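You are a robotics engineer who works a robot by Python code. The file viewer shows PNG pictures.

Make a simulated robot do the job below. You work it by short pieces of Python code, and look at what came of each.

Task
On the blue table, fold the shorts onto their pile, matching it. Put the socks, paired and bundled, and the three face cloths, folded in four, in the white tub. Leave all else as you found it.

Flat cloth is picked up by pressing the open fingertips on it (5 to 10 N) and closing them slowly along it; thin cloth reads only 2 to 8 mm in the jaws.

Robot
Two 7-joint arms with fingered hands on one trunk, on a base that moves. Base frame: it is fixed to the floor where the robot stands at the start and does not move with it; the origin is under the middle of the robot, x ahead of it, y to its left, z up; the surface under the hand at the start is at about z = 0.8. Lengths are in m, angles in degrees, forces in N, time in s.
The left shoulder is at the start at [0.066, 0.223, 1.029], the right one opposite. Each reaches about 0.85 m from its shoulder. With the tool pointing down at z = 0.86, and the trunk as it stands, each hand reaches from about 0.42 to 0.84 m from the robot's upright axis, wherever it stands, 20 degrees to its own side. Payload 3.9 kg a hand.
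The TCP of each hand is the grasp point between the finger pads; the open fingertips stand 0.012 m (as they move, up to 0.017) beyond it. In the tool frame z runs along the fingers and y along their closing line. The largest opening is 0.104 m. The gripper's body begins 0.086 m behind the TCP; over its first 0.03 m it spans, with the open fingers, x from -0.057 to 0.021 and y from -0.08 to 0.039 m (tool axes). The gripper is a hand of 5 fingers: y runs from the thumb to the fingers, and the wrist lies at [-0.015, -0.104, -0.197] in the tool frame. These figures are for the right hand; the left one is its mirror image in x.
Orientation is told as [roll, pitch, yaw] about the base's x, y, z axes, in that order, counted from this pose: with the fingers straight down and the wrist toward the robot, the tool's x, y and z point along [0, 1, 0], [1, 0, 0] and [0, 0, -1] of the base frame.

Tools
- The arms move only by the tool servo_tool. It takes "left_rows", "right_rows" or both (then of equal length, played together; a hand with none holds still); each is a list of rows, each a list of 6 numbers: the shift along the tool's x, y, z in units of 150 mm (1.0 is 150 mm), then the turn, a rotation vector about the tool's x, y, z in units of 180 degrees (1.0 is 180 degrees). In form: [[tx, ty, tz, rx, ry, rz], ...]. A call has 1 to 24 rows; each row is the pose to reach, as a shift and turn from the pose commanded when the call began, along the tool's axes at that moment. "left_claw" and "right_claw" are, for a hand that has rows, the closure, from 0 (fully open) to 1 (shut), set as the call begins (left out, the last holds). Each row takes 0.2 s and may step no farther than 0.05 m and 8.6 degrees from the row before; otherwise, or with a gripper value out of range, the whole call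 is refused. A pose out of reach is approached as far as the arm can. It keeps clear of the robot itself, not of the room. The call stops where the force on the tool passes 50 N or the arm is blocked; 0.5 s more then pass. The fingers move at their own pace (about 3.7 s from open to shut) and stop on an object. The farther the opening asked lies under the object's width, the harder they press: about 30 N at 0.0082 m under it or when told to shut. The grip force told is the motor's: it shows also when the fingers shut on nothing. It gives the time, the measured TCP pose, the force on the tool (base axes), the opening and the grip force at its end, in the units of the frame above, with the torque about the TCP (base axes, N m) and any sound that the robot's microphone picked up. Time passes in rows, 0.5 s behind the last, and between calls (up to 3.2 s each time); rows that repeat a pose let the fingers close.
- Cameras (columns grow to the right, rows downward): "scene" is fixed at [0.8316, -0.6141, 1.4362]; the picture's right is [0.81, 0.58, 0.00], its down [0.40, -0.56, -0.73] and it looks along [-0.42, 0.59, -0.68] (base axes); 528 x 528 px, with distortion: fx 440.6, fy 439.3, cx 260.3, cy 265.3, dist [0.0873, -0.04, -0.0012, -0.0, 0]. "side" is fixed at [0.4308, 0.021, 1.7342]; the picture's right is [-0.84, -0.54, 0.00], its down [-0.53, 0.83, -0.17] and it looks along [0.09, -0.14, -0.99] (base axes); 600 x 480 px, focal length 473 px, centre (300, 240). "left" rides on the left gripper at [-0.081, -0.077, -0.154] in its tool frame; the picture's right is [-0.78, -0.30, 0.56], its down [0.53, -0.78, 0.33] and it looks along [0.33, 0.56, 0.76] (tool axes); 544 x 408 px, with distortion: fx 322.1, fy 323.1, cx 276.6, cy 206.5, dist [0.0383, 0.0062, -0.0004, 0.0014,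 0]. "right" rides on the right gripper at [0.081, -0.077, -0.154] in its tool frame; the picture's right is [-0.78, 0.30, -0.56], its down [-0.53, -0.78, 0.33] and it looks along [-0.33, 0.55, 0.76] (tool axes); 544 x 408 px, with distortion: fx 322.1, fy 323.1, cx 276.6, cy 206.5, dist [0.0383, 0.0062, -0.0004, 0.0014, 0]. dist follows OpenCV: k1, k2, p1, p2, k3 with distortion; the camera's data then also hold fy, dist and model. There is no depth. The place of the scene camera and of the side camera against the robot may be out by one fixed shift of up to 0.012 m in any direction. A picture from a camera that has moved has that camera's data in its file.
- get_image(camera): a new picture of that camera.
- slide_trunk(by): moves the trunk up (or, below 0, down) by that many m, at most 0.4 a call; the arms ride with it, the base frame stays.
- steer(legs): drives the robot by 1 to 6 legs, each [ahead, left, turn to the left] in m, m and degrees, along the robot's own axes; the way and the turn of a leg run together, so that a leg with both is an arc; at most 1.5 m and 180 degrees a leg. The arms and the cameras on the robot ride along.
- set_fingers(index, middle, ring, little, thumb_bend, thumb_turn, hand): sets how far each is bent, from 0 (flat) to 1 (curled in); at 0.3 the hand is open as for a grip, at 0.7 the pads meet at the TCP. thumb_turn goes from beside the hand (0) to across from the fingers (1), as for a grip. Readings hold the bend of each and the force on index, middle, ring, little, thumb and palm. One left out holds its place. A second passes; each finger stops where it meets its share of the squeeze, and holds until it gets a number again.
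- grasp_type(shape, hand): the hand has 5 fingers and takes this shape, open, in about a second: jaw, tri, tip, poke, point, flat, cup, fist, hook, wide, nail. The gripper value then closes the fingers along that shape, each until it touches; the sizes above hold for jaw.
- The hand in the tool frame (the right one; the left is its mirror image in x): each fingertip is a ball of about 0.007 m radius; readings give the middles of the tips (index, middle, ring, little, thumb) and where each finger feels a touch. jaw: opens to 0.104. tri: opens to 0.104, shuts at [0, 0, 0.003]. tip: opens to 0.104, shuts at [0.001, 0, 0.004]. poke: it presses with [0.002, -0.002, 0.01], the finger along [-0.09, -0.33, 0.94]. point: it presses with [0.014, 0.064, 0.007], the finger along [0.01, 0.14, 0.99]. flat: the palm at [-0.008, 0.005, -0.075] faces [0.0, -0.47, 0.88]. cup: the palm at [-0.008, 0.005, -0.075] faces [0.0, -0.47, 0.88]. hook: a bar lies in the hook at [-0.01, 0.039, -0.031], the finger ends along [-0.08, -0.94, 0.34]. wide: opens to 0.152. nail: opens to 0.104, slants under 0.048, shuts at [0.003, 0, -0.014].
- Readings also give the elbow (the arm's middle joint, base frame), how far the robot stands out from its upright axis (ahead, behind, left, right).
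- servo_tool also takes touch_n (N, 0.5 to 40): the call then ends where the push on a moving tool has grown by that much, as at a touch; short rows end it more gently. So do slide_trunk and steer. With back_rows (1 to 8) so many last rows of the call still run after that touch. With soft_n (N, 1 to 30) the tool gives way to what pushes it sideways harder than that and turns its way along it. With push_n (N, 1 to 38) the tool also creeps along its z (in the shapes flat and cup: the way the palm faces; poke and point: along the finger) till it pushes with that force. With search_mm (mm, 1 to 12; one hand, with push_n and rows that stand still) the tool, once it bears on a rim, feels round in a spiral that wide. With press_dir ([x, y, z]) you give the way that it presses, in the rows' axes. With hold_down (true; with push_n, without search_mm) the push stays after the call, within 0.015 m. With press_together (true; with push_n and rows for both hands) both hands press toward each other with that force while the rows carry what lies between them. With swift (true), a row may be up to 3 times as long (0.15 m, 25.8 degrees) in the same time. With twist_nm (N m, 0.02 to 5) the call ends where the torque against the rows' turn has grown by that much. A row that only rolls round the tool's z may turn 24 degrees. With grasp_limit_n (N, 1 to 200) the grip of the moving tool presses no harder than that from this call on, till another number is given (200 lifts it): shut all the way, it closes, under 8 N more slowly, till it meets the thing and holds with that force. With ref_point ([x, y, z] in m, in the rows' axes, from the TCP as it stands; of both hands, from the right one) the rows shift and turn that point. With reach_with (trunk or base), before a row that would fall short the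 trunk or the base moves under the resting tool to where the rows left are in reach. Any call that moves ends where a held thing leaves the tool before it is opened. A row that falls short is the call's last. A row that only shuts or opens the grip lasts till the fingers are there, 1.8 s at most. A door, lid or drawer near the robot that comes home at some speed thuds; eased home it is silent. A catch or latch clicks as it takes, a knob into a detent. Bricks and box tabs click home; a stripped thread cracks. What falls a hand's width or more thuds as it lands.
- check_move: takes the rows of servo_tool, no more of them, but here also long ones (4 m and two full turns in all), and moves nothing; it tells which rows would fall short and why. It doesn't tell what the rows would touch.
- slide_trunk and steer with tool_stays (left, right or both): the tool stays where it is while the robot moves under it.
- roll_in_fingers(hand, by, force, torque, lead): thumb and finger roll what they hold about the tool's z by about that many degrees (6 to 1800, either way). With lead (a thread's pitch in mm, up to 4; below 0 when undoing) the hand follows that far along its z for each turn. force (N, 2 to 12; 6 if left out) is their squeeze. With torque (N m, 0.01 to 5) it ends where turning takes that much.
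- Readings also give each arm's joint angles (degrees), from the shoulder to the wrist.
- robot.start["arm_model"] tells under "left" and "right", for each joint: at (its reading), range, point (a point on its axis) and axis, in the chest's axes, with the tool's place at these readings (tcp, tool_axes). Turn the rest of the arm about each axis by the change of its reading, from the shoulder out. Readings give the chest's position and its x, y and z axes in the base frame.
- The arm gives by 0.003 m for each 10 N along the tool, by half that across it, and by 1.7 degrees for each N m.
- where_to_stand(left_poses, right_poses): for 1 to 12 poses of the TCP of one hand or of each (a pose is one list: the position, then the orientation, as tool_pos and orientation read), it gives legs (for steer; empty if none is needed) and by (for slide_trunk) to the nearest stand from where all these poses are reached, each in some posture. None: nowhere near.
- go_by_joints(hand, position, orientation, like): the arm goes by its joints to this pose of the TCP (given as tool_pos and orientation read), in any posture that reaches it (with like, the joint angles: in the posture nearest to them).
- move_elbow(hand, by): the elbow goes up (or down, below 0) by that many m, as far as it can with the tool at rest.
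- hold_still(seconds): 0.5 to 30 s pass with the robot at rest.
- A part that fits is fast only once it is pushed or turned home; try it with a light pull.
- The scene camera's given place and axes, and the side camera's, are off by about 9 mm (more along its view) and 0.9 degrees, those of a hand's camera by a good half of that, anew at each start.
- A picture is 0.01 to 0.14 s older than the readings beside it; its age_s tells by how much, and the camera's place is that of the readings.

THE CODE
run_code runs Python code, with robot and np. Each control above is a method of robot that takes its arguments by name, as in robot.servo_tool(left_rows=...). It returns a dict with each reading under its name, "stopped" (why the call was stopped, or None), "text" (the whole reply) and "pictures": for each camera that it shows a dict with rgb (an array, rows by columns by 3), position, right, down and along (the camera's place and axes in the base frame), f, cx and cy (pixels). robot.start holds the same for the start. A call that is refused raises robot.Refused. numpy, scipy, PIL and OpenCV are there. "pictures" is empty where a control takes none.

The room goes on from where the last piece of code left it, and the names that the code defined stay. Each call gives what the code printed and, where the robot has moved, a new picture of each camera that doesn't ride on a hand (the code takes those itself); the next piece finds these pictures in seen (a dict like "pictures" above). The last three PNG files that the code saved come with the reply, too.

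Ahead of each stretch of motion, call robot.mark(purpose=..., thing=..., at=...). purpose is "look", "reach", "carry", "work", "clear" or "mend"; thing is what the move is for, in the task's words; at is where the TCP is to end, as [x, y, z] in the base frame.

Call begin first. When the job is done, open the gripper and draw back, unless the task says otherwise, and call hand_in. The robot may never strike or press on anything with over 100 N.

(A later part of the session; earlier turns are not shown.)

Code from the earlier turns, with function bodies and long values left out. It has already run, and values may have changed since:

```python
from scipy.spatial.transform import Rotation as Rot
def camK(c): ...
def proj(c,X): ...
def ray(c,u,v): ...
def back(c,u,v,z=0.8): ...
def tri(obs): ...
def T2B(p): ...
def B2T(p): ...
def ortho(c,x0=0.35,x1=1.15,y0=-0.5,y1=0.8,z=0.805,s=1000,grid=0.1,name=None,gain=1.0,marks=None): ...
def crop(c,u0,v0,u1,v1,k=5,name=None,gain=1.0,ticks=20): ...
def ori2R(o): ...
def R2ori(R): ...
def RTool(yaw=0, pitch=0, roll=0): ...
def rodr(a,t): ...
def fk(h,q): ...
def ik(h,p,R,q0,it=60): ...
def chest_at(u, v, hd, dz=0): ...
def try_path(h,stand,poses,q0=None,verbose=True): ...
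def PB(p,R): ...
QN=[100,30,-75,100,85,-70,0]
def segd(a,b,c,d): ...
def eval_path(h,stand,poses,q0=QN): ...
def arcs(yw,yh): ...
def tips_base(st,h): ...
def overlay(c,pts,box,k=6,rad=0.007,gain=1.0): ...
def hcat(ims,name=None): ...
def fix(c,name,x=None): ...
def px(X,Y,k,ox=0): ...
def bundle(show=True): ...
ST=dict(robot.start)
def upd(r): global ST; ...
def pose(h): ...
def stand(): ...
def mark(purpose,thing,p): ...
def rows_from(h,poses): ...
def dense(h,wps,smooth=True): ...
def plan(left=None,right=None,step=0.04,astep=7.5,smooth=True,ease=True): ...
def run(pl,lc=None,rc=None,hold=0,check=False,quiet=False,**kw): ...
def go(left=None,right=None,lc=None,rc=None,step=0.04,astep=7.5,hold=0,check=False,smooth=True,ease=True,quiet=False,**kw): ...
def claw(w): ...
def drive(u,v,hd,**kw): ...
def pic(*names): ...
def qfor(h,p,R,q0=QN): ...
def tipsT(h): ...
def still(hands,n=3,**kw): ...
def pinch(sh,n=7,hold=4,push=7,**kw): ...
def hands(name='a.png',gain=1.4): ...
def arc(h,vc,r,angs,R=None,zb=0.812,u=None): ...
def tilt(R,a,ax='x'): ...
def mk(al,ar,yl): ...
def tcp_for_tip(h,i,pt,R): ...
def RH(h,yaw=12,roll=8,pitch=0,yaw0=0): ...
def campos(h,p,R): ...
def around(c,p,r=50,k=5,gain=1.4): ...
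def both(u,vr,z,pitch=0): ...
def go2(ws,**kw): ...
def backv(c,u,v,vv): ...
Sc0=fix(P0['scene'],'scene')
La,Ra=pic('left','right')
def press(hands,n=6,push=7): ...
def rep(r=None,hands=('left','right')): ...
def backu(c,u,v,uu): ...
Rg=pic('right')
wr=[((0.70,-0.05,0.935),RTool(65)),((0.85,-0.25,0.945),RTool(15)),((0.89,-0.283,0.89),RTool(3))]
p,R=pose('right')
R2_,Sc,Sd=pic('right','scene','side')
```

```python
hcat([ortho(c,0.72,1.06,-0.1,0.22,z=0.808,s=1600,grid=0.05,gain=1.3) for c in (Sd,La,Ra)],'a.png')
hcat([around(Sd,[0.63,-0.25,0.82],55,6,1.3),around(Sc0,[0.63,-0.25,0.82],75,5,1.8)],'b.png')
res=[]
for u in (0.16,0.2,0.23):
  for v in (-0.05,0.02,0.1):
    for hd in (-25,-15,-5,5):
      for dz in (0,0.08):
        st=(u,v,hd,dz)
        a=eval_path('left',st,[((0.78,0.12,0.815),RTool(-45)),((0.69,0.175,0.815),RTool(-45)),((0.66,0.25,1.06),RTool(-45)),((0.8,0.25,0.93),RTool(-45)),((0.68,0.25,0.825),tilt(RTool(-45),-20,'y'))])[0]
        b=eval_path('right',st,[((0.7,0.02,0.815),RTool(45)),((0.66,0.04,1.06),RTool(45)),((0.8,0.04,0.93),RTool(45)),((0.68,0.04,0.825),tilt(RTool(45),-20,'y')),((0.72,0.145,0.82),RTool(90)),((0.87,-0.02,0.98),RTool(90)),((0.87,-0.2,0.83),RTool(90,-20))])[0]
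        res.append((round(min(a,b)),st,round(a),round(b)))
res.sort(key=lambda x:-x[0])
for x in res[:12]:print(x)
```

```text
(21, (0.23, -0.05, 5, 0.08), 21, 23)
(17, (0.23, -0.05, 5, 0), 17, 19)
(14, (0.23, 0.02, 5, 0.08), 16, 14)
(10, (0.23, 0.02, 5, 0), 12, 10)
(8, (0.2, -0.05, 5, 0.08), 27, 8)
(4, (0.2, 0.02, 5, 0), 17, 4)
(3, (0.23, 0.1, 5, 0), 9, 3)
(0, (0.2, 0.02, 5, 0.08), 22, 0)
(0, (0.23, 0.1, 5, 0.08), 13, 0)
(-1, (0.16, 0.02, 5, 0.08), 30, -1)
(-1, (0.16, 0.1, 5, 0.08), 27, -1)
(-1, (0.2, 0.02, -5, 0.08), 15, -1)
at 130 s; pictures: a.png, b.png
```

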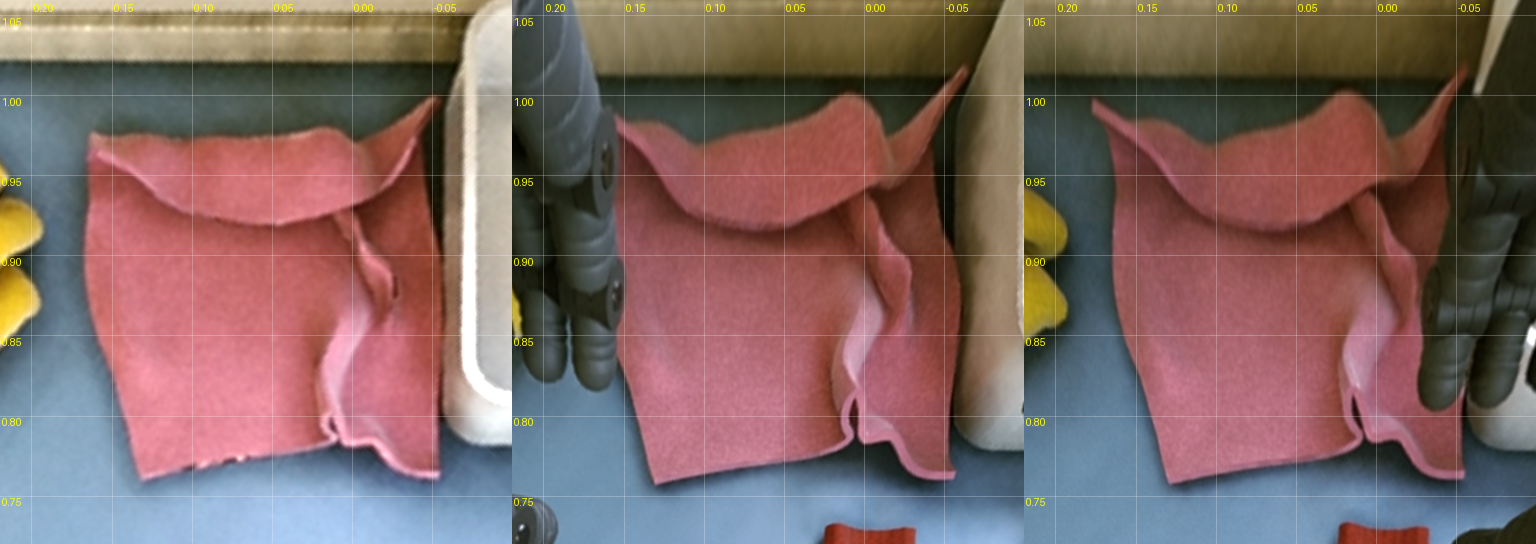

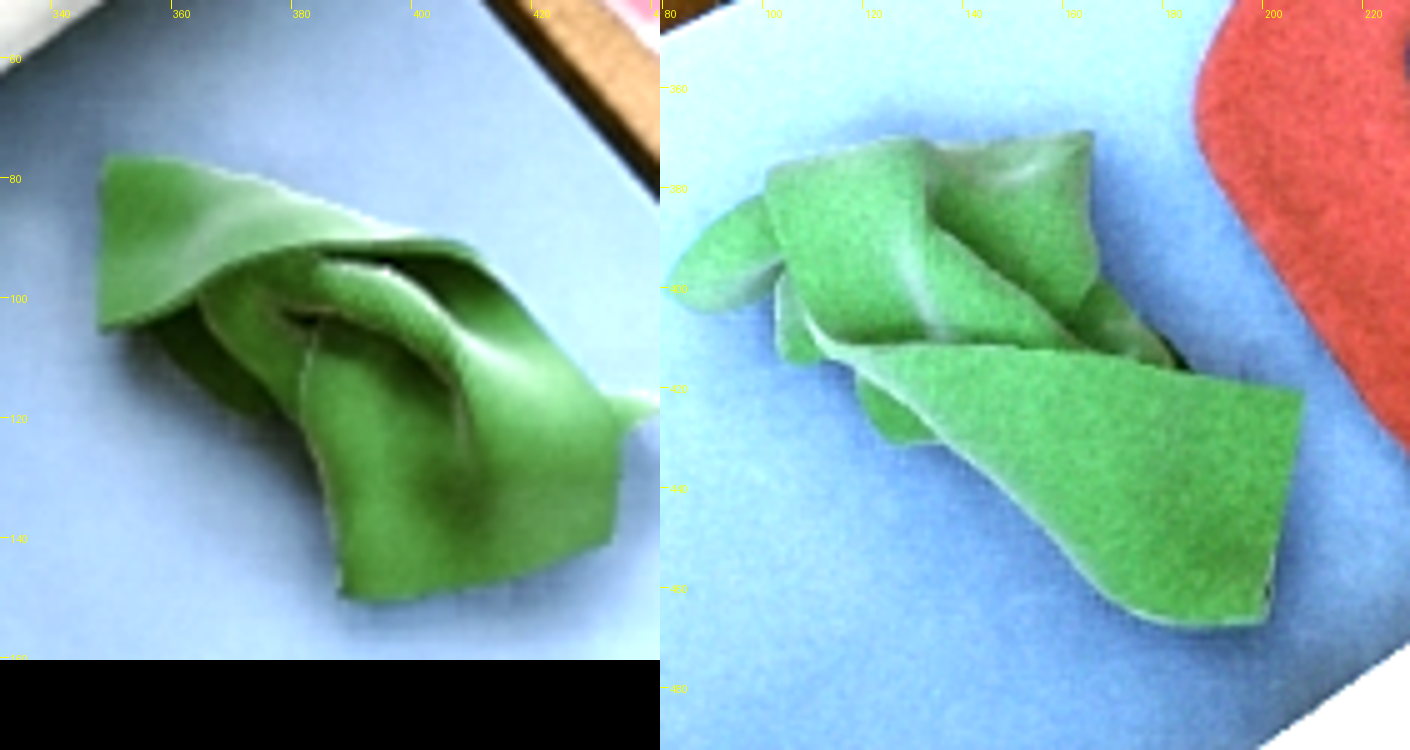

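```python
def ydir(yaw): return np.array([np.cos(np.radians(yaw)),np.sin(np.radians(yaw)),0])
A=np.array([0.761,0.132,0]);pa=A+0.028*ydir(-34)
wl=[((0.70,0.2,0.91),RTool(-34)),(pa+[0,0,0.845],RTool(-34))]
wr=[((0.72,-0.11,0.95),RTool(30)),((0.665,-0.06,0.92),RTool(45))]
mark('reach','pink face cloth',pa+[0,0,0.815])
r=go(left=wl,right=wr,lc=claw(0.034),rc=claw(0.034))
L,R_=pic('left','right')
hcat([ortho(c,0.7,0.86,0.05,0.21,z=0.805,s=3500,grid=0.02,gain=1.3,marks=list(tipsT('left'))) for c in (L,R_)],'a.png')
```

```text
left t=133.7 [0.7837 0.117  0.8449] rpy [ -0.   -0.1 -33.8] F [0.3 0.1 0.3] w 0.035 g 0.1 q [ 115   14 -114   64  111  -41    1] elb [0.45 0.34 1.1 ]
right t=133.7 [ 0.6658 -0.0603  0.9198] rpy [-0.1  0.1 45.1] F [0.6 0.4 0. ] w 0.0323 g 0.1 q [ 136   49 -118  111   94  -48   27] elb [ 0.46 -0.41  1.15]
at 134 s; pictures: scene, side, a.png
```

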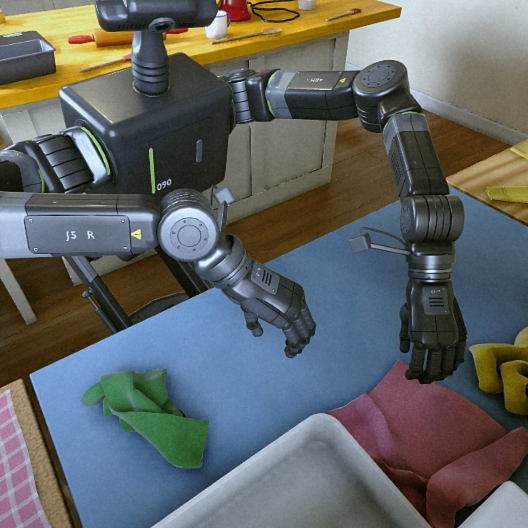

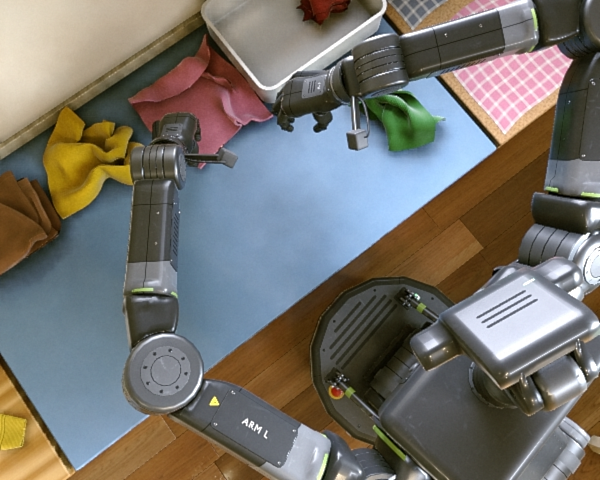

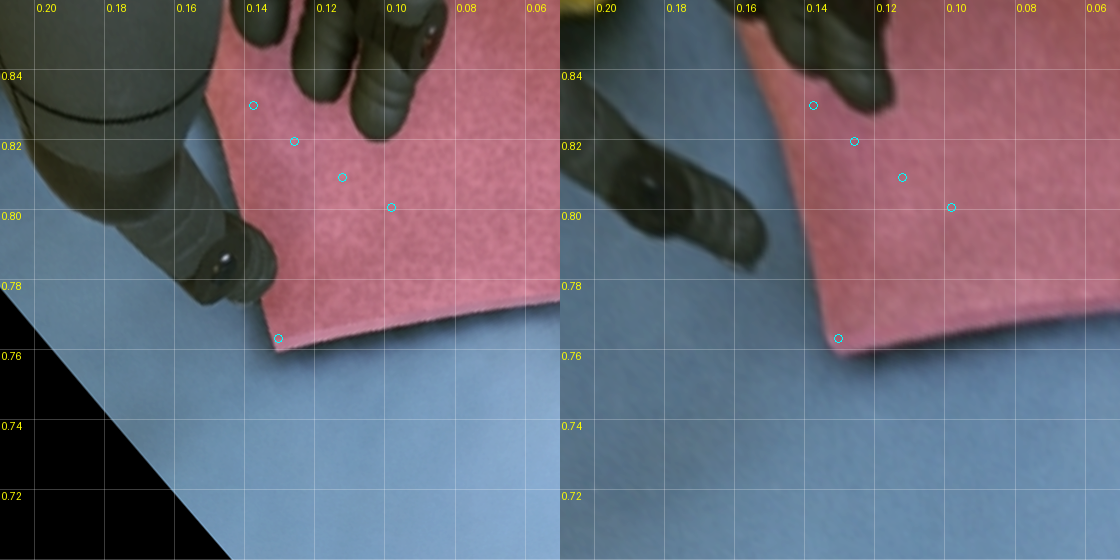

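```python
r=go(left=[((0.786,0.113,0.82),RTool(-34))],step=0.012,quiet=True)
r=press(('left',),5,6)
r=pinch({'left':(0,0,0)},n=1,hold=1,push=6)
Lg=pic('left')
mark('work','pink face cloth',(0.69,0.19,0.83))
r=go(left=[((0.775,0.121,0.828),RTool(-34)),((0.69,0.185,0.83),RTool(-34))],step=0.02)
L,R_,Sd,Sc=pic('left','right','side','scene')
hcat([around(Lg,[0.786,0.113,0.81],90,3),around(L,[0.69,0.185,0.83],90,3)],'b.png')
hcat([ortho(c,0.62,0.96,-0.08,0.26,z=0.806,s=1500,grid=0.05,gain=1.3) for c in (Sd,L,Sc)],'a.png')
```

```text
left t=136.5 [0.7869 0.1126 0.8143] rpy [ -0.   -0.3 -34.3] F [-0.4 -0.7  5.6] w 0.0353 g 0.0 q [ 112   12 -115   62  111  -38    0] elb [0.45 0.34 1.08]
left t=138.8 [0.7862 0.1127 0.8151] rpy [  0.   -0.2 -34.2] F [ 0.1 -0.1  5.3] w 0.0 g 30.1 q [ 112   12 -115   62  110  -38    0] elb [0.45 0.34 1.08]
left t=140.9 [0.6896 0.1854 0.8268] rpy [  0.    0.2 -34.2] F [ 0.5 -0.5  0.7] w 0.0 g 30.4 q [ 123   32 -123   93  100  -33   13] elb [0.38 0.43 1.13]
at 141 s; pictures: scene, side, b.png, a.png
```

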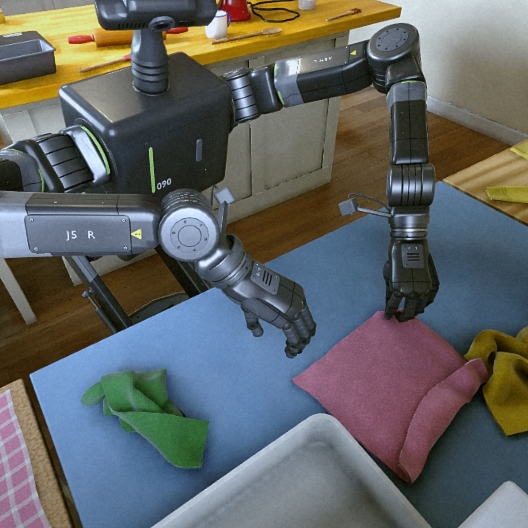

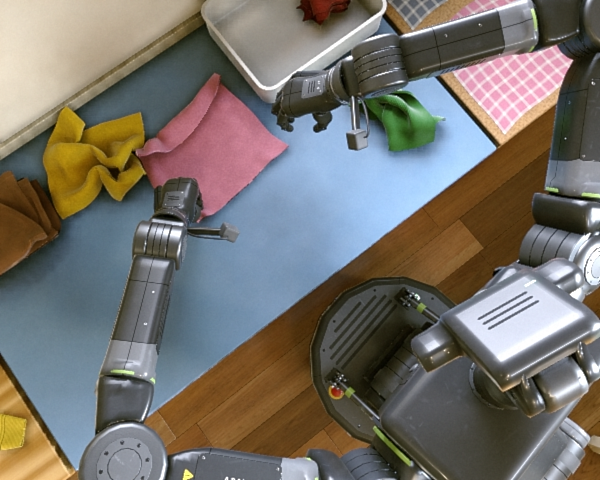

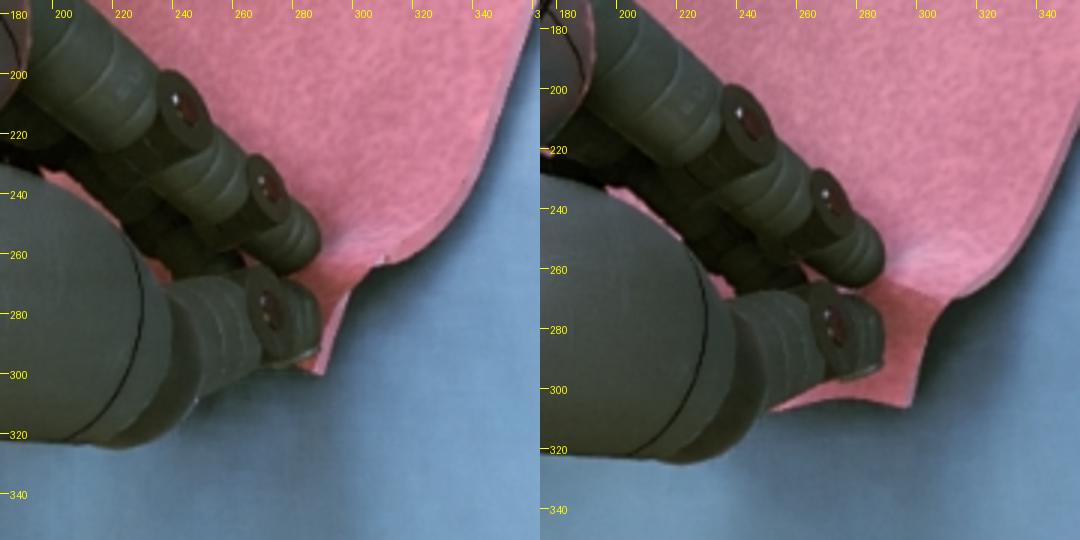

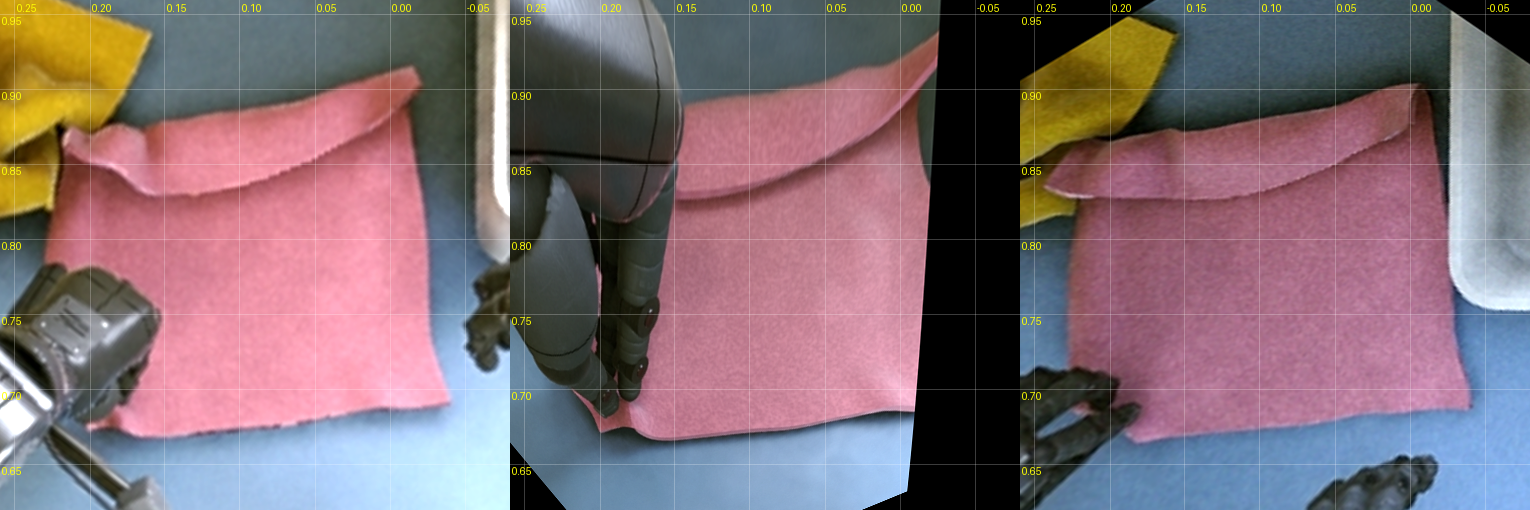

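```python
B=np.array([0.689,-0.0395,0]);pb=B+0.031*ydir(50)
mark('reach','pink face cloth',pb+[0,0,0.815])
r=go(right=[(pb+[-0.005,-0.005,0.85],RTool(48)),(pb+[0,0,0.82],RTool(48))],step=0.018)
R_=pic('right')
ortho(R_,0.63,0.79,-0.1,0.06,z=0.805,s=3500,grid=0.02,gain=1.3,marks=list(tipsT('right')),name='a.png')
```

```text
right t=143.1 [ 0.709  -0.0157  0.8199] rpy [ 0.2  0.1 47.8] F [-0.1  0.3  0.4] w 0.0323 g 0.2 q [ 122   39 -120  100   86  -37   28] elb [ 0.51 -0.36  1.11]
at 143 s; pictures: scene, side, a.png
```

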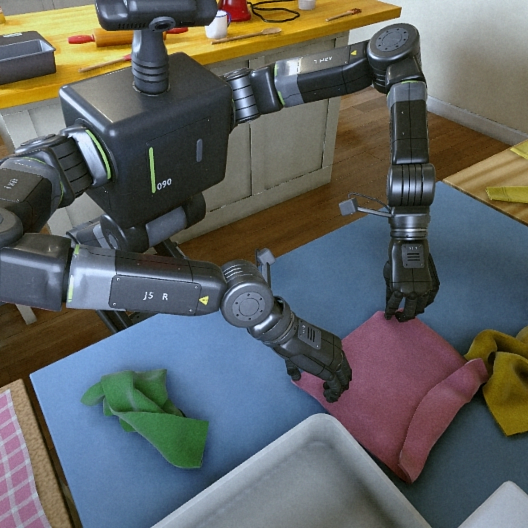

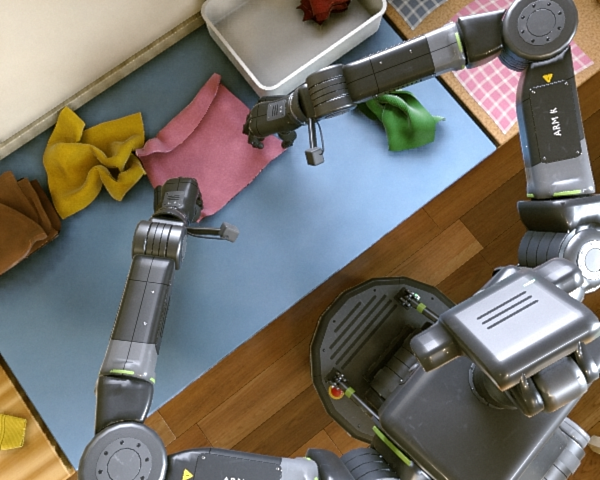

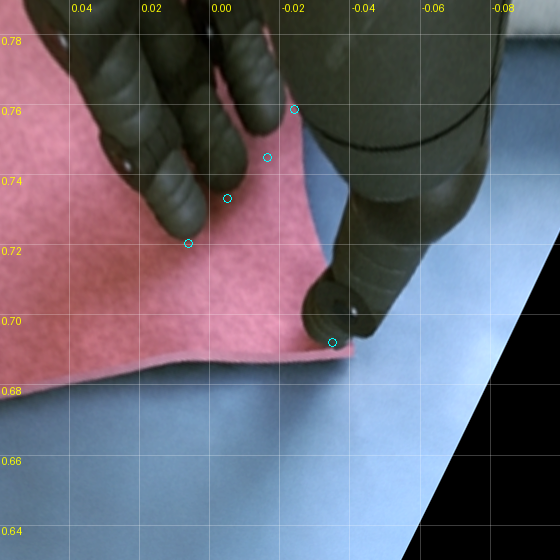

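```python
r=press(('right',),5,6)
r=pinch({'right':(0.004,0.009,0)},n=5,hold=3,push=6)
def pair(u,vc,z,sep,pitch=0,yl=-38,yr=42,du=0):
    return ((u+du/2,vc+sep/2,z),tilt(RTool(yl),pitch,'y')),((u-du/2,vc-sep/2,z),tilt(RTool(yr),pitch,'y'))
def gop(ws,**kw):
    return go(left=[a[0] for a in ws],right=[a[1] for a in ws],**kw)
ws=[pair(0.68,0.095,0.9,0.19,du=-0.01),pair(0.62,0.11,1.09,0.192)]
gop(ws,check=True)
mark('work','pink face cloth',ws[-1][1][0])
r=gop(ws,step=0.028)
L,R_,Sd,Sc=pic('left','right','side','scene')
hcat([crop(L,0,0,544,408,1,gain=1.2),crop(R_,0,0,544,408,1,gain=1.2)],'b.png')
around(Sc,[0.62,0.11,0.96],130,3).save('a.png')
```

```text
right t=144.7 [ 0.7091 -0.0152  0.8143] rpy [ 0.1 -0.2 47.8] F [-0.   0.1  6.3] w 0.0327 g 0.0 q [ 121   39 -120  100   85  -36   28] elb [ 0.51 -0.36  1.11]
right t=146.8 [ 0.713  -0.0061  0.8135] rpy [ 0.2 -0.1 47.8] F [-0.5  0.5  4.2] w 0.0 g 29.9 q [ 120   37 -120   98   85  -36   28] elb [ 0.51 -0.35  1.11]
every row is in reach
left fingertips at the last pose, as now bent (base frame): [[0.65, -0.022, 1.085], [0.665, -0.013, 1.086], [0.675, -0.001, 1.089], [0.689, 0.005, 1.102], [0.648, -0.007, 1.086]]
right fingertips at the last pose, as now bent (base frame): [[0.582, -0.192, 1.085], [0.592, -0.206, 1.083], [0.597, -0.221, 1.086], [0.604, -0.235, 1.099], [0.591, -0.197, 1.086]]
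left t=150.8 [0.6196 0.2052 1.0902] rpy [ -0.   -0.1 -37.9] F [-0.1  0.3  0.1] w 0.0 g 30.6 q [ 146   39 -108   89  124  -65    0] elb [0.3  0.45 1.21]
right t=150.8 [0.6189 0.0128 1.0867] rpy [ 0.  -0.1 42.5] F [-0.   0.3  0.2] w 0.0 g 3.2 q [ 148   36 -104  100  110  -66   33] elb [ 0.45 -0.35  1.23]
at 151 s; pictures: scene, side, b.png, a.png
```

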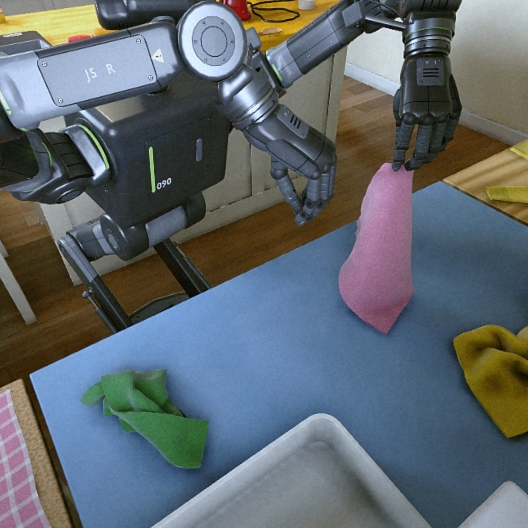

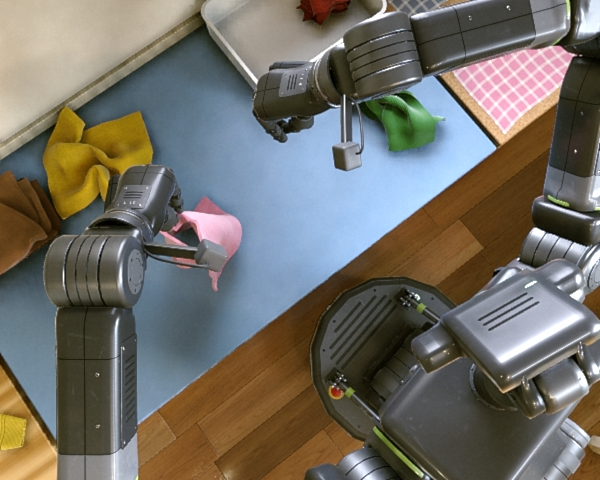

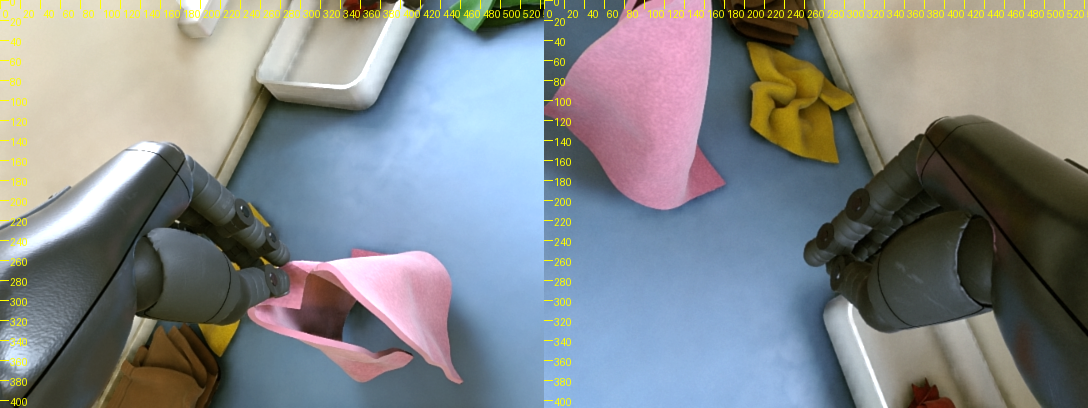

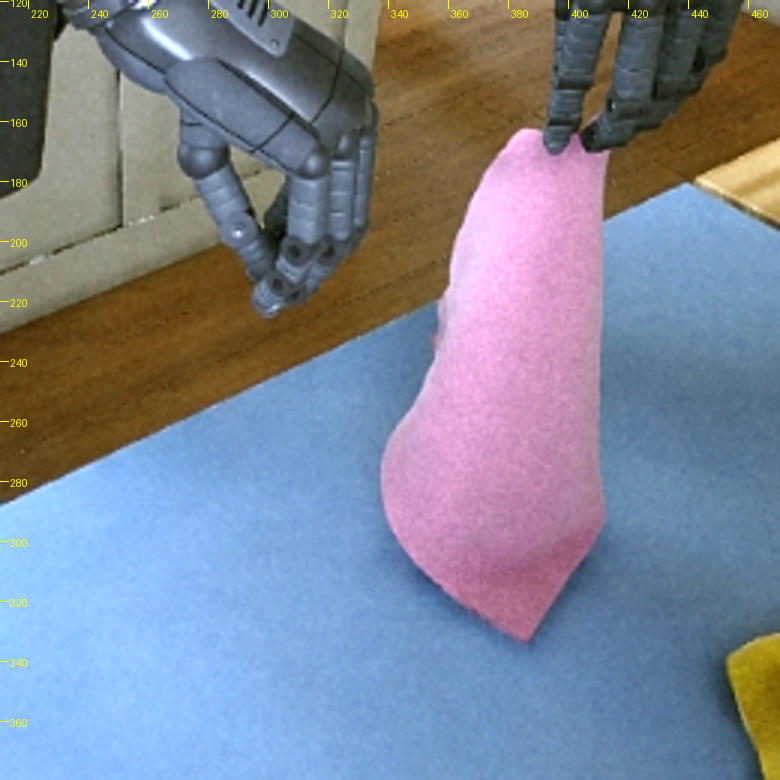

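```python
hcat([crop(L,230,220,490,408,4,gain=1.1),crop(Sd,140,170,270,310,5,gain=1.0)],'a.png')
for nm,o in dict(B=[(L,461,382),(Sd,216.5,291)],C=[(L,412,357),(Sd,190,269)],D=[(R_,181,184),(Sc,386,333),(Sd,205,196)]).items():
    Xs,e=tri(o);print(nm,np.round(B2T(Xs),3),e)
print(ST['right_fingertips'],ST['left_fingertips'])
```

```text
B [0.538 0.247 0.805] [array([-3.7,  3.3]), array([ 2.6, -0.8])]
C [0.569 0.241 0.936] [array([-14.3,   8.8]), array([ 8.4, -1.1])]
D [0.709 0.158 0.803] [array([0.1, 0.2]), array([ 0. , -0.1]), array([-0.1,  0.1])]
[[0.009, -0.002, 0.0029], [-0.0135, 0.0062, 0.0057], [-0.0271, 0.0046, 0.0015], [-0.0418, 0.0066, -0.012], [-0.0048, -0.0011, -0.0024]] [[-0.0061, 0.0049, 0.0048], [0.0124, 0.0046, 0.004], [0.0275, -0.0004, 0.0009], [0.0413, 0.0021, -0.0119], [-0.0001, -0.01, 0.0046]]
at 151 s; pictures: a.png
```

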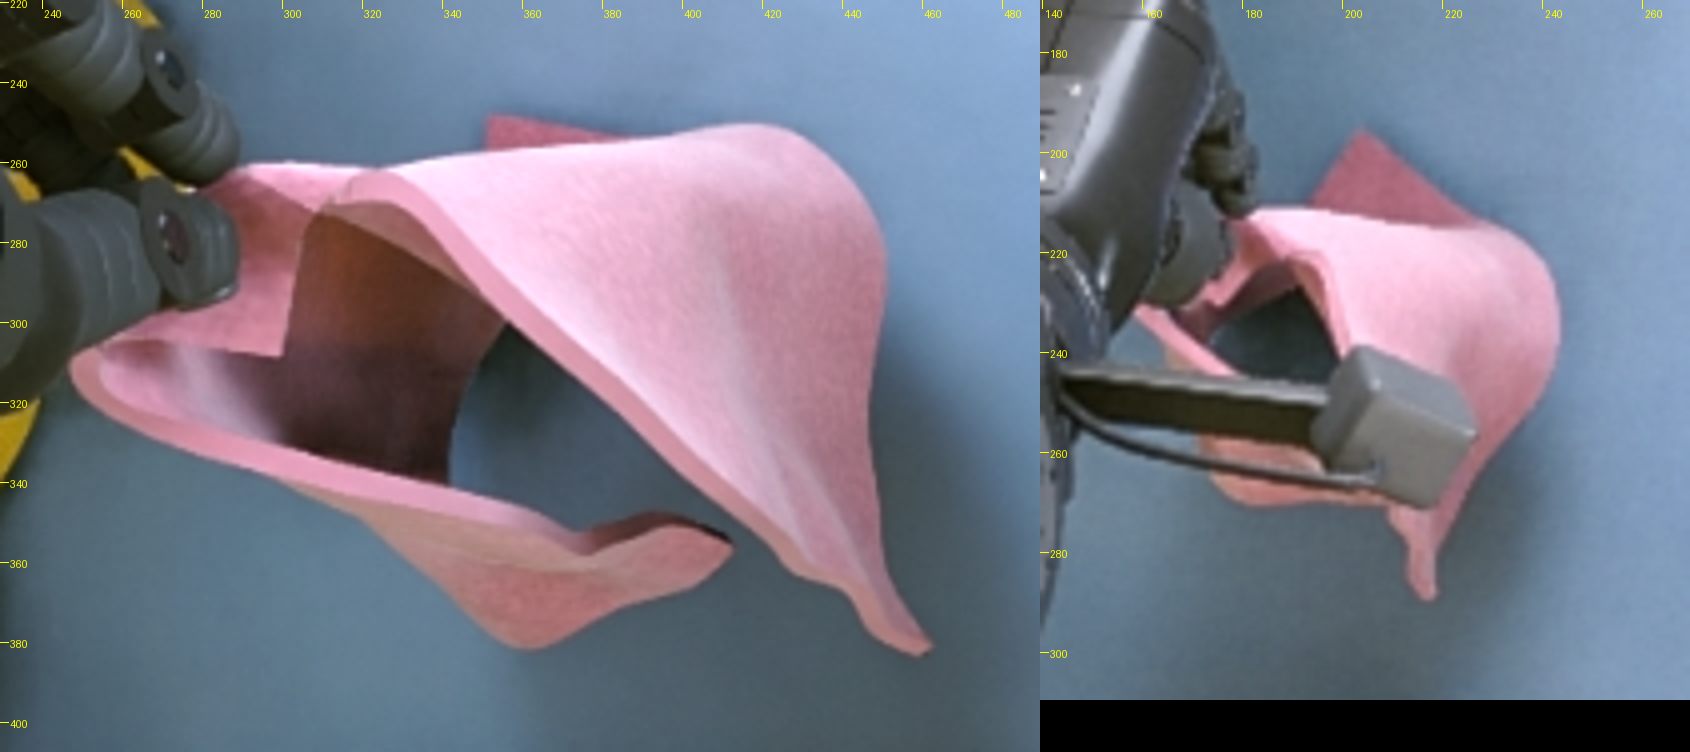

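```python
zs=np.arange(0.83,0.95,0.02)
ptsB=[back(Sd,216.5,289,z) for z in zs];ptsB2=[back(L,461,382,z) for z in zs]
for a,b in zip(ptsB,ptsB2):print(np.round(B2T(a),3),np.round(B2T(b),3),np.round(np.linalg.norm(B2T(a)-pose('left')[0]),3),np.round(proj(Sc,a)),np.round(proj(R_,a)))
hcat([overlay(Sc,ptsB,(320,180,420,300),k=6,rad=0.002,gain=1.0),overlay(R_,ptsB,(0,0,200,220),k=3,rad=0.002,gain=1.0)],'a.png')
```

```text
[0.539 0.247 0.83 ] [0.534 0.239 0.83 ] 0.276 [[357. 251.]] [[  9. 124.]]
[0.536 0.246 0.85 ] [0.533 0.236 0.85 ] 0.258 [[356. 244.]] [[  3. 116.]]
[0.532 0.244 0.87 ] [0.532 0.234 0.87 ] 0.24 [[356. 235.]] [[ -3. 106.]]
[0.529 0.242 0.89 ] [0.53  0.231 0.89 ] 0.223 [[355. 227.]] [[-10.  95.]]
[0.526 0.24  0.91 ] [0.529 0.229 0.91 ] 0.206 [[355. 218.]] [[-17.  83.]]
[0.523 0.238 0.93 ] [0.527 0.226 0.93 ] 0.19 [[355. 210.]] [[-26.  68.]]
at 151 s; pictures: a.png
```

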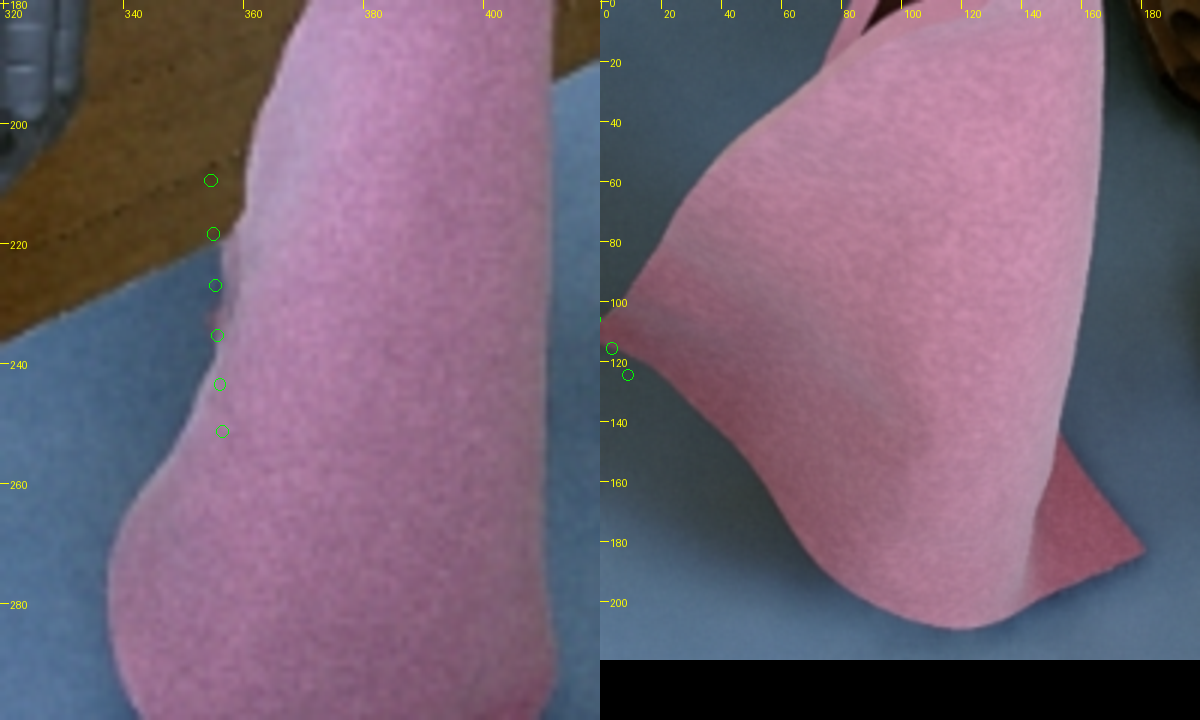

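```python
st=(*stand(),0);res=[]
for yl in (20,40,60,75):
  for u in (0.66,0.72,0.78):
    for v in (0.05,0.15,0.25):
      for roll in (40,55):
        rot=yl+38;Rz=Rot.from_euler('z',rot,degrees=True).as_matrix()
        A_=np.array([u,v,1.15]);B_=A_+Rz@np.array([-0.088,0.034,-0.22])
        a=eval_path('left',st,[(A_,RTool(yl))],ST['left_joint angles'])[0]
        yr=132+rot-270
        b=eval_path('right',st,[(B_,RTool(yr,0,roll))],QN)[0]
        res.append((round(min(a,b)),yl,u,v,roll,round(a),round(b),np.round(B_,2)))
res.sort(key=lambda x:-x[0])
for x in res[:20]:print(x)
```

```text
(12, 60, 0.72, 0.25, 55, 12, 12, array([0.7 , 0.16, 0.93]))
(8, 60, 0.72, 0.15, 40, 8, 9, array([0.7 , 0.06, 0.93]))
(8, 60, 0.72, 0.15, 55, 8, 13, array([0.7 , 0.06, 0.93]))
(8, 60, 0.72, 0.25, 40, 12, 8, array([0.7 , 0.16, 0.93]))
(4, 75, 0.66, 0.25, 40, 4, 16, array([0.66, 0.16, 0.93]))
(4, 75, 0.66, 0.25, 55, 4, 21, array([0.66, 0.16, 0.93]))
(4, 75, 0.72, 0.25, 40, 4, 25, array([0.72, 0.16, 0.93]))
(4, 75, 0.72, 0.25, 55, 4, 31, array([0.72, 0.16, 0.93]))
(3, 60, 0.66, 0.05, 40, 3, 7, array([ 0.64, -0.04,  0.93]))
(2, 20, 0.72, 0.05, 55, 15, 2, array([ 0.64, -0.01,  0.93]))
(2, 60, 0.66, 0.15, 40, 7, 2, array([0.64, 0.06, 0.93]))
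(2, 60, 0.66, 0.15, 55, 7, 2, array([0.64, 0.06, 0.93]))
(2, 60, 0.66, 0.25, 40, 10, 2, array([0.64, 0.16, 0.93]))
(2, 60, 0.66, 0.25, 55, 10, 2, array([0.64, 0.16, 0.93]))
(0, 40, 0.66, 0.15, 55, 16, 0, array([0.61, 0.07, 0.93]))
(0, 40, 0.72, 0.05, 40, 4, 0, array([ 0.67, -0.03,  0.93]))
(0, 40, 0.72, 0.15, 40, 18, 0, array([0.67, 0.07, 0.93]))
(0, 60, 0.66, 0.05, 55, 3, 0, array([ 0.64, -0.04,  0.93]))
(0, 75, 0.66, 0.15, 40, 0, 19, array([0.66, 0.06, 0.93]))
(0, 75, 0.66, 0.15, 55, 0, 15, array([0.66, 0.06, 0.93]))
at 151 s; pictures: none, as the robot has not moved
```

```python
wl=[((0.64,0.215,1.15),RTool(-20)),((0.71,0.23,1.15),RTool(62))]
wr=[((0.62,-0.01,1.06),RTool(20,0,15)),((0.625,0.045,0.99),RTool(-36,0,50))]
go(left=wl,right=wr,check=True)
```

```text
every row is in reach
left fingertips at the last pose, as now bent (base frame): [[0.754, -0.024, 1.145], [0.742, -0.01, 1.146], [0.728, -0.003, 1.149], [0.719, 0.01, 1.162], [0.739, -0.029, 1.146]]
right fingertips at the last pose, as now bent (base frame): [[0.61, -0.165, 0.992], [0.603, -0.175, 0.977], [0.592, -0.181, 0.969], [0.577, -0.193, 0.966], [0.599, -0.169, 0.987]]
at 155 s; pictures: scene, side
```

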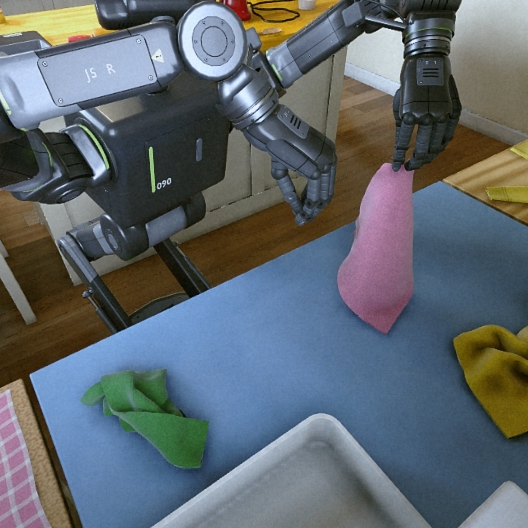

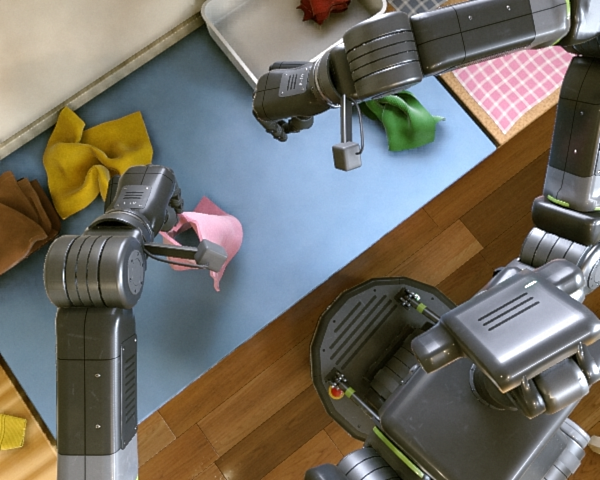

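```python
mark('mend','pink face cloth',wr[-1][0])
r=go(left=wl,right=wr,rc=claw(0.05),astep=6,step=0.025,hold=2)
L,R_,Sd,Sc=pic('left','right','side','scene')
crop(L,0,0,544,408,2,'a.png',gain=1.1);crop(R_,0,0,544,408,2,'b.png',gain=1.2)
hcat([around(Sc,[0.7,0.2,0.97],100,4,1.2),around(Sd,[0.7,0.2,0.95],80,5,1.1)],'c.png')
```

```text
left t=159.8 [0.71   0.2292 1.1498] rpy [ 0.2 -0.3 62. ] F [ 0.1 -0.1  0.7] w 0.0 g 3.3 q [ 146    2 -120   45  101 -102   80] elb [0.38 0.26 1.25]
right t=159.8 [0.6251 0.0446 0.9902] rpy [ 49.9  -0.2 -36.3] F [0.1 0.5 0.1] w 0.0498 g 0.0 q [ 136   29 -108  131   55  -84  171] elb [ 0.49 -0.31  1.19]
at 160 s; pictures: scene, side, a.png, b.png, c.png
```

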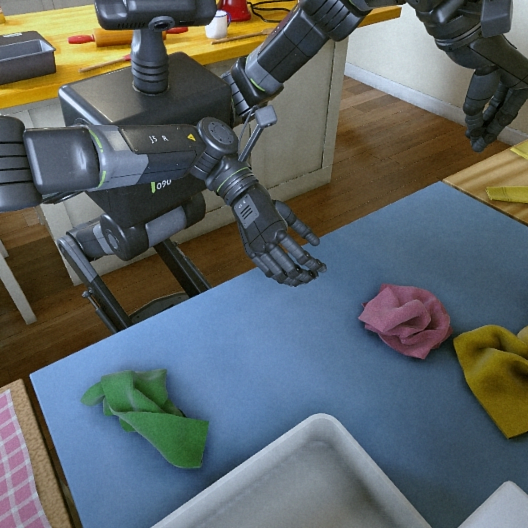

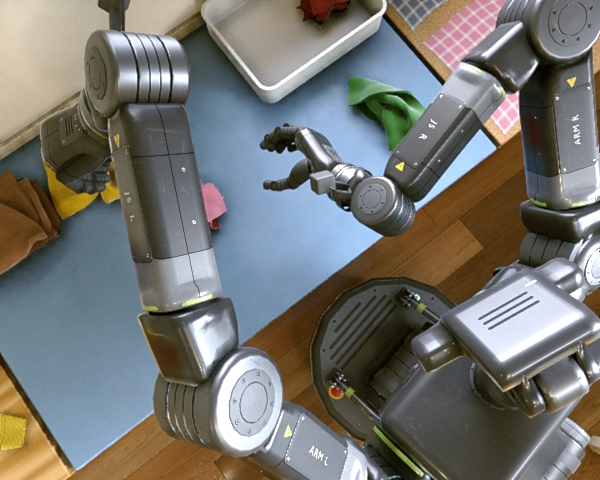

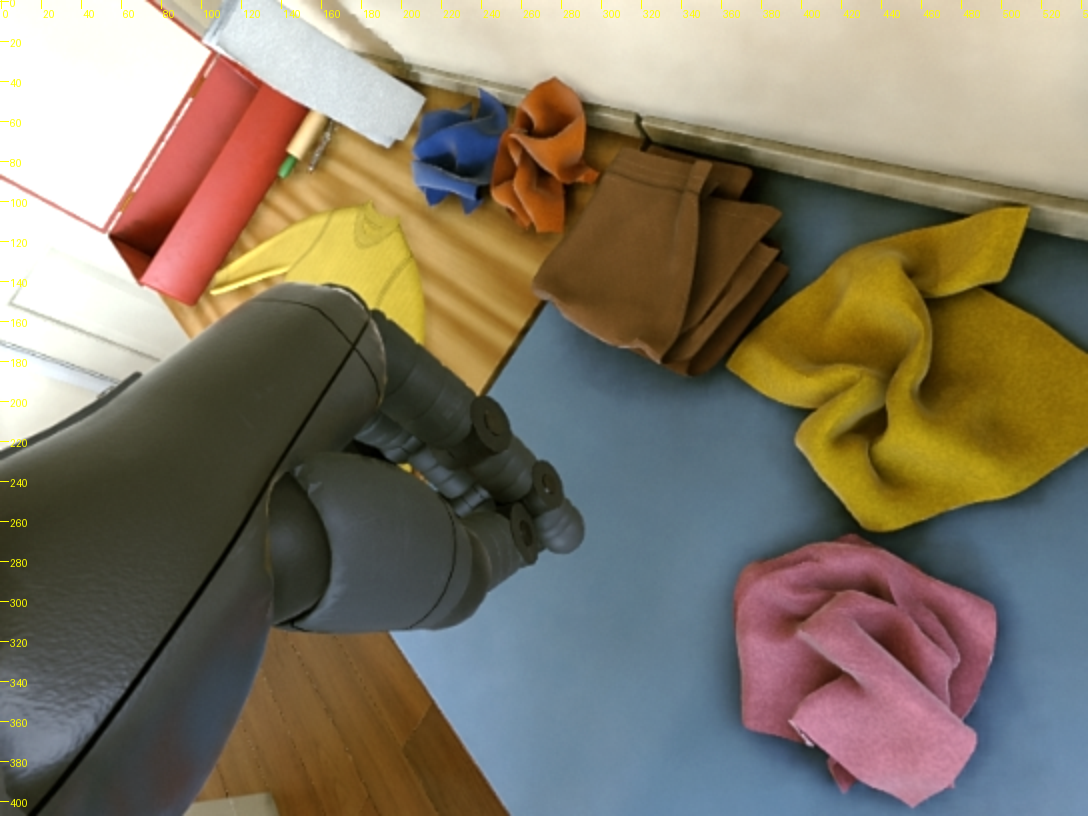

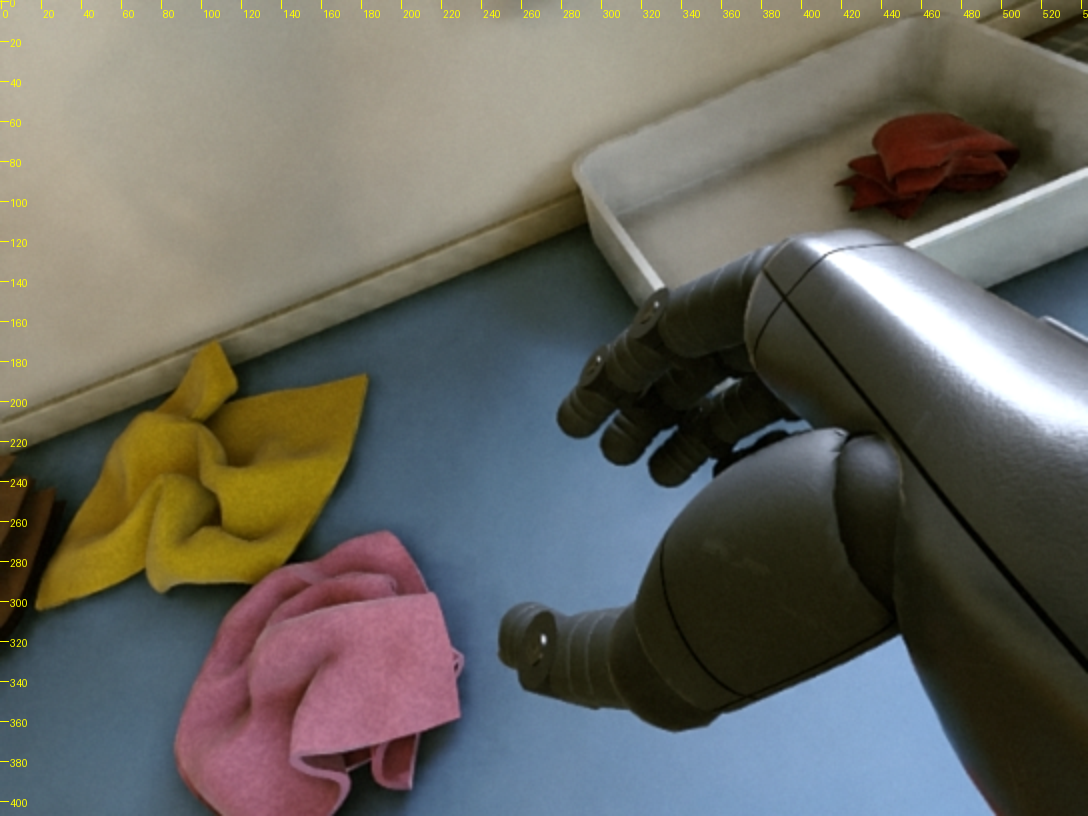

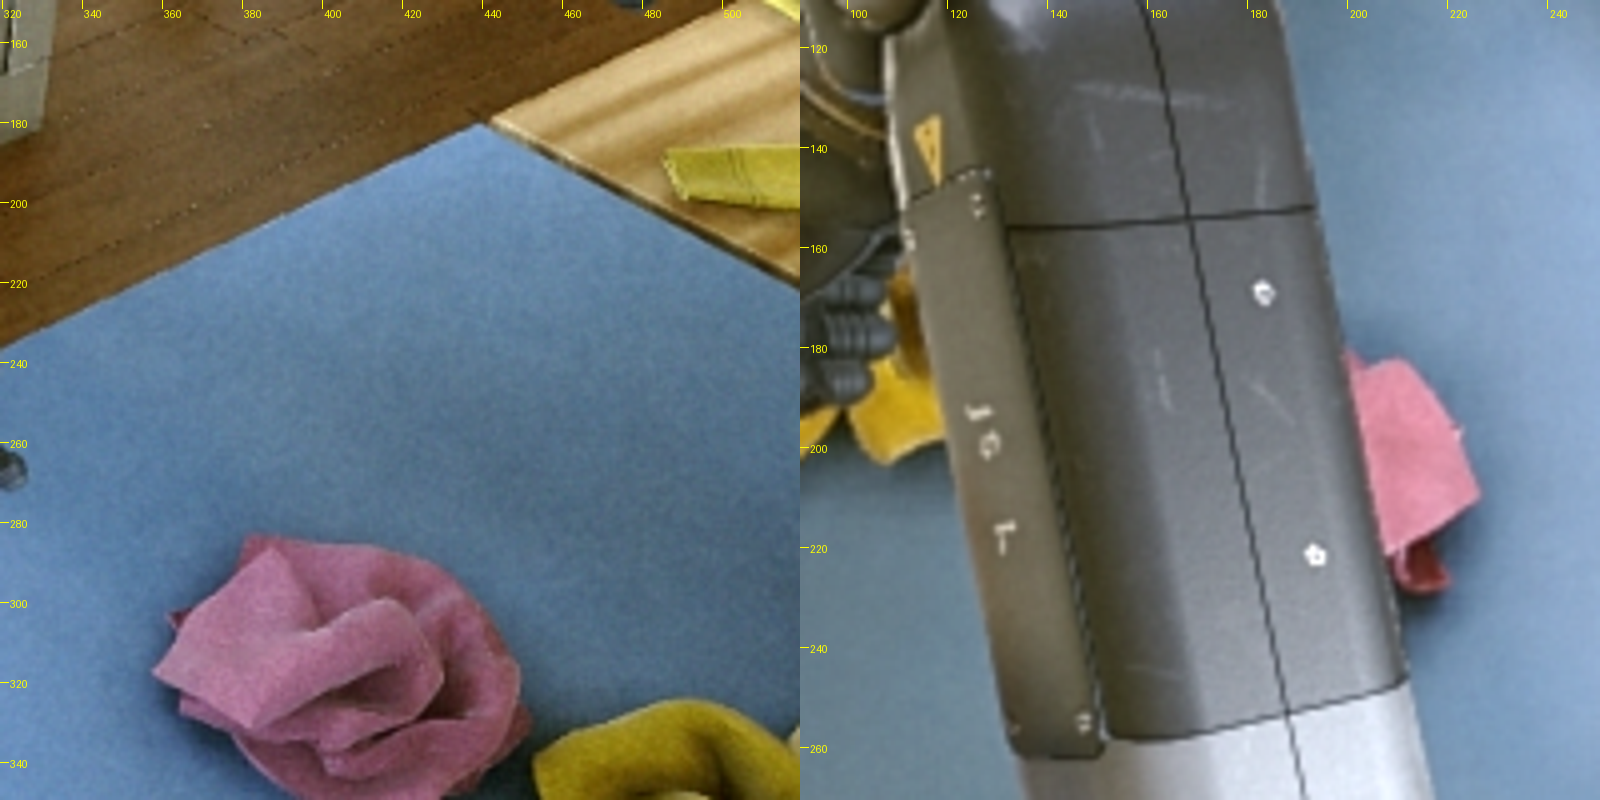

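```python
def T(o,nm=''):
    Xs,e=tri(o);print(nm,np.round(B2T(Xs),3),[list(map(float,a)) for a in e]);return B2T(Xs)
T([(Sc,357.5,317),(Sd,226.5,209.5),(L,456,402),(R_,229.5,358)],'A')
T([(Sc,382,331.5),(L,487,370),(R_,215.5,297)],'fold r')
T([(Sc,388,286),(L,395,360),(R_,147,377)],'fold l')
hcat([crop(L,350,250,520,408,4,gain=1.1),crop(R_,70,250,260,408,4,gain=1.2)],'a.png')
hcat([ortho(c,0.58,0.82,0.1,0.34,z=0.835,s=2000,grid=0.02,gain=1.3) for c in (L,R_,Sc)],'b.png')
```

```text
A [0.658 0.139 0.808] [[0.8, 0.7], [0.4, -0.2], [-0.1, 1.7], [-1.3, 0.3]]
fold r [0.715 0.133 0.832] [[-0.5, -0.3], [0.5, -0.9], [-0.2, 0.3]]
fold l [0.657 0.206 0.849] [[-0.3, 0.7], [0.7, 0.9], [-2.8, 0.6]]
at 160 s; pictures: a.png, b.png
```

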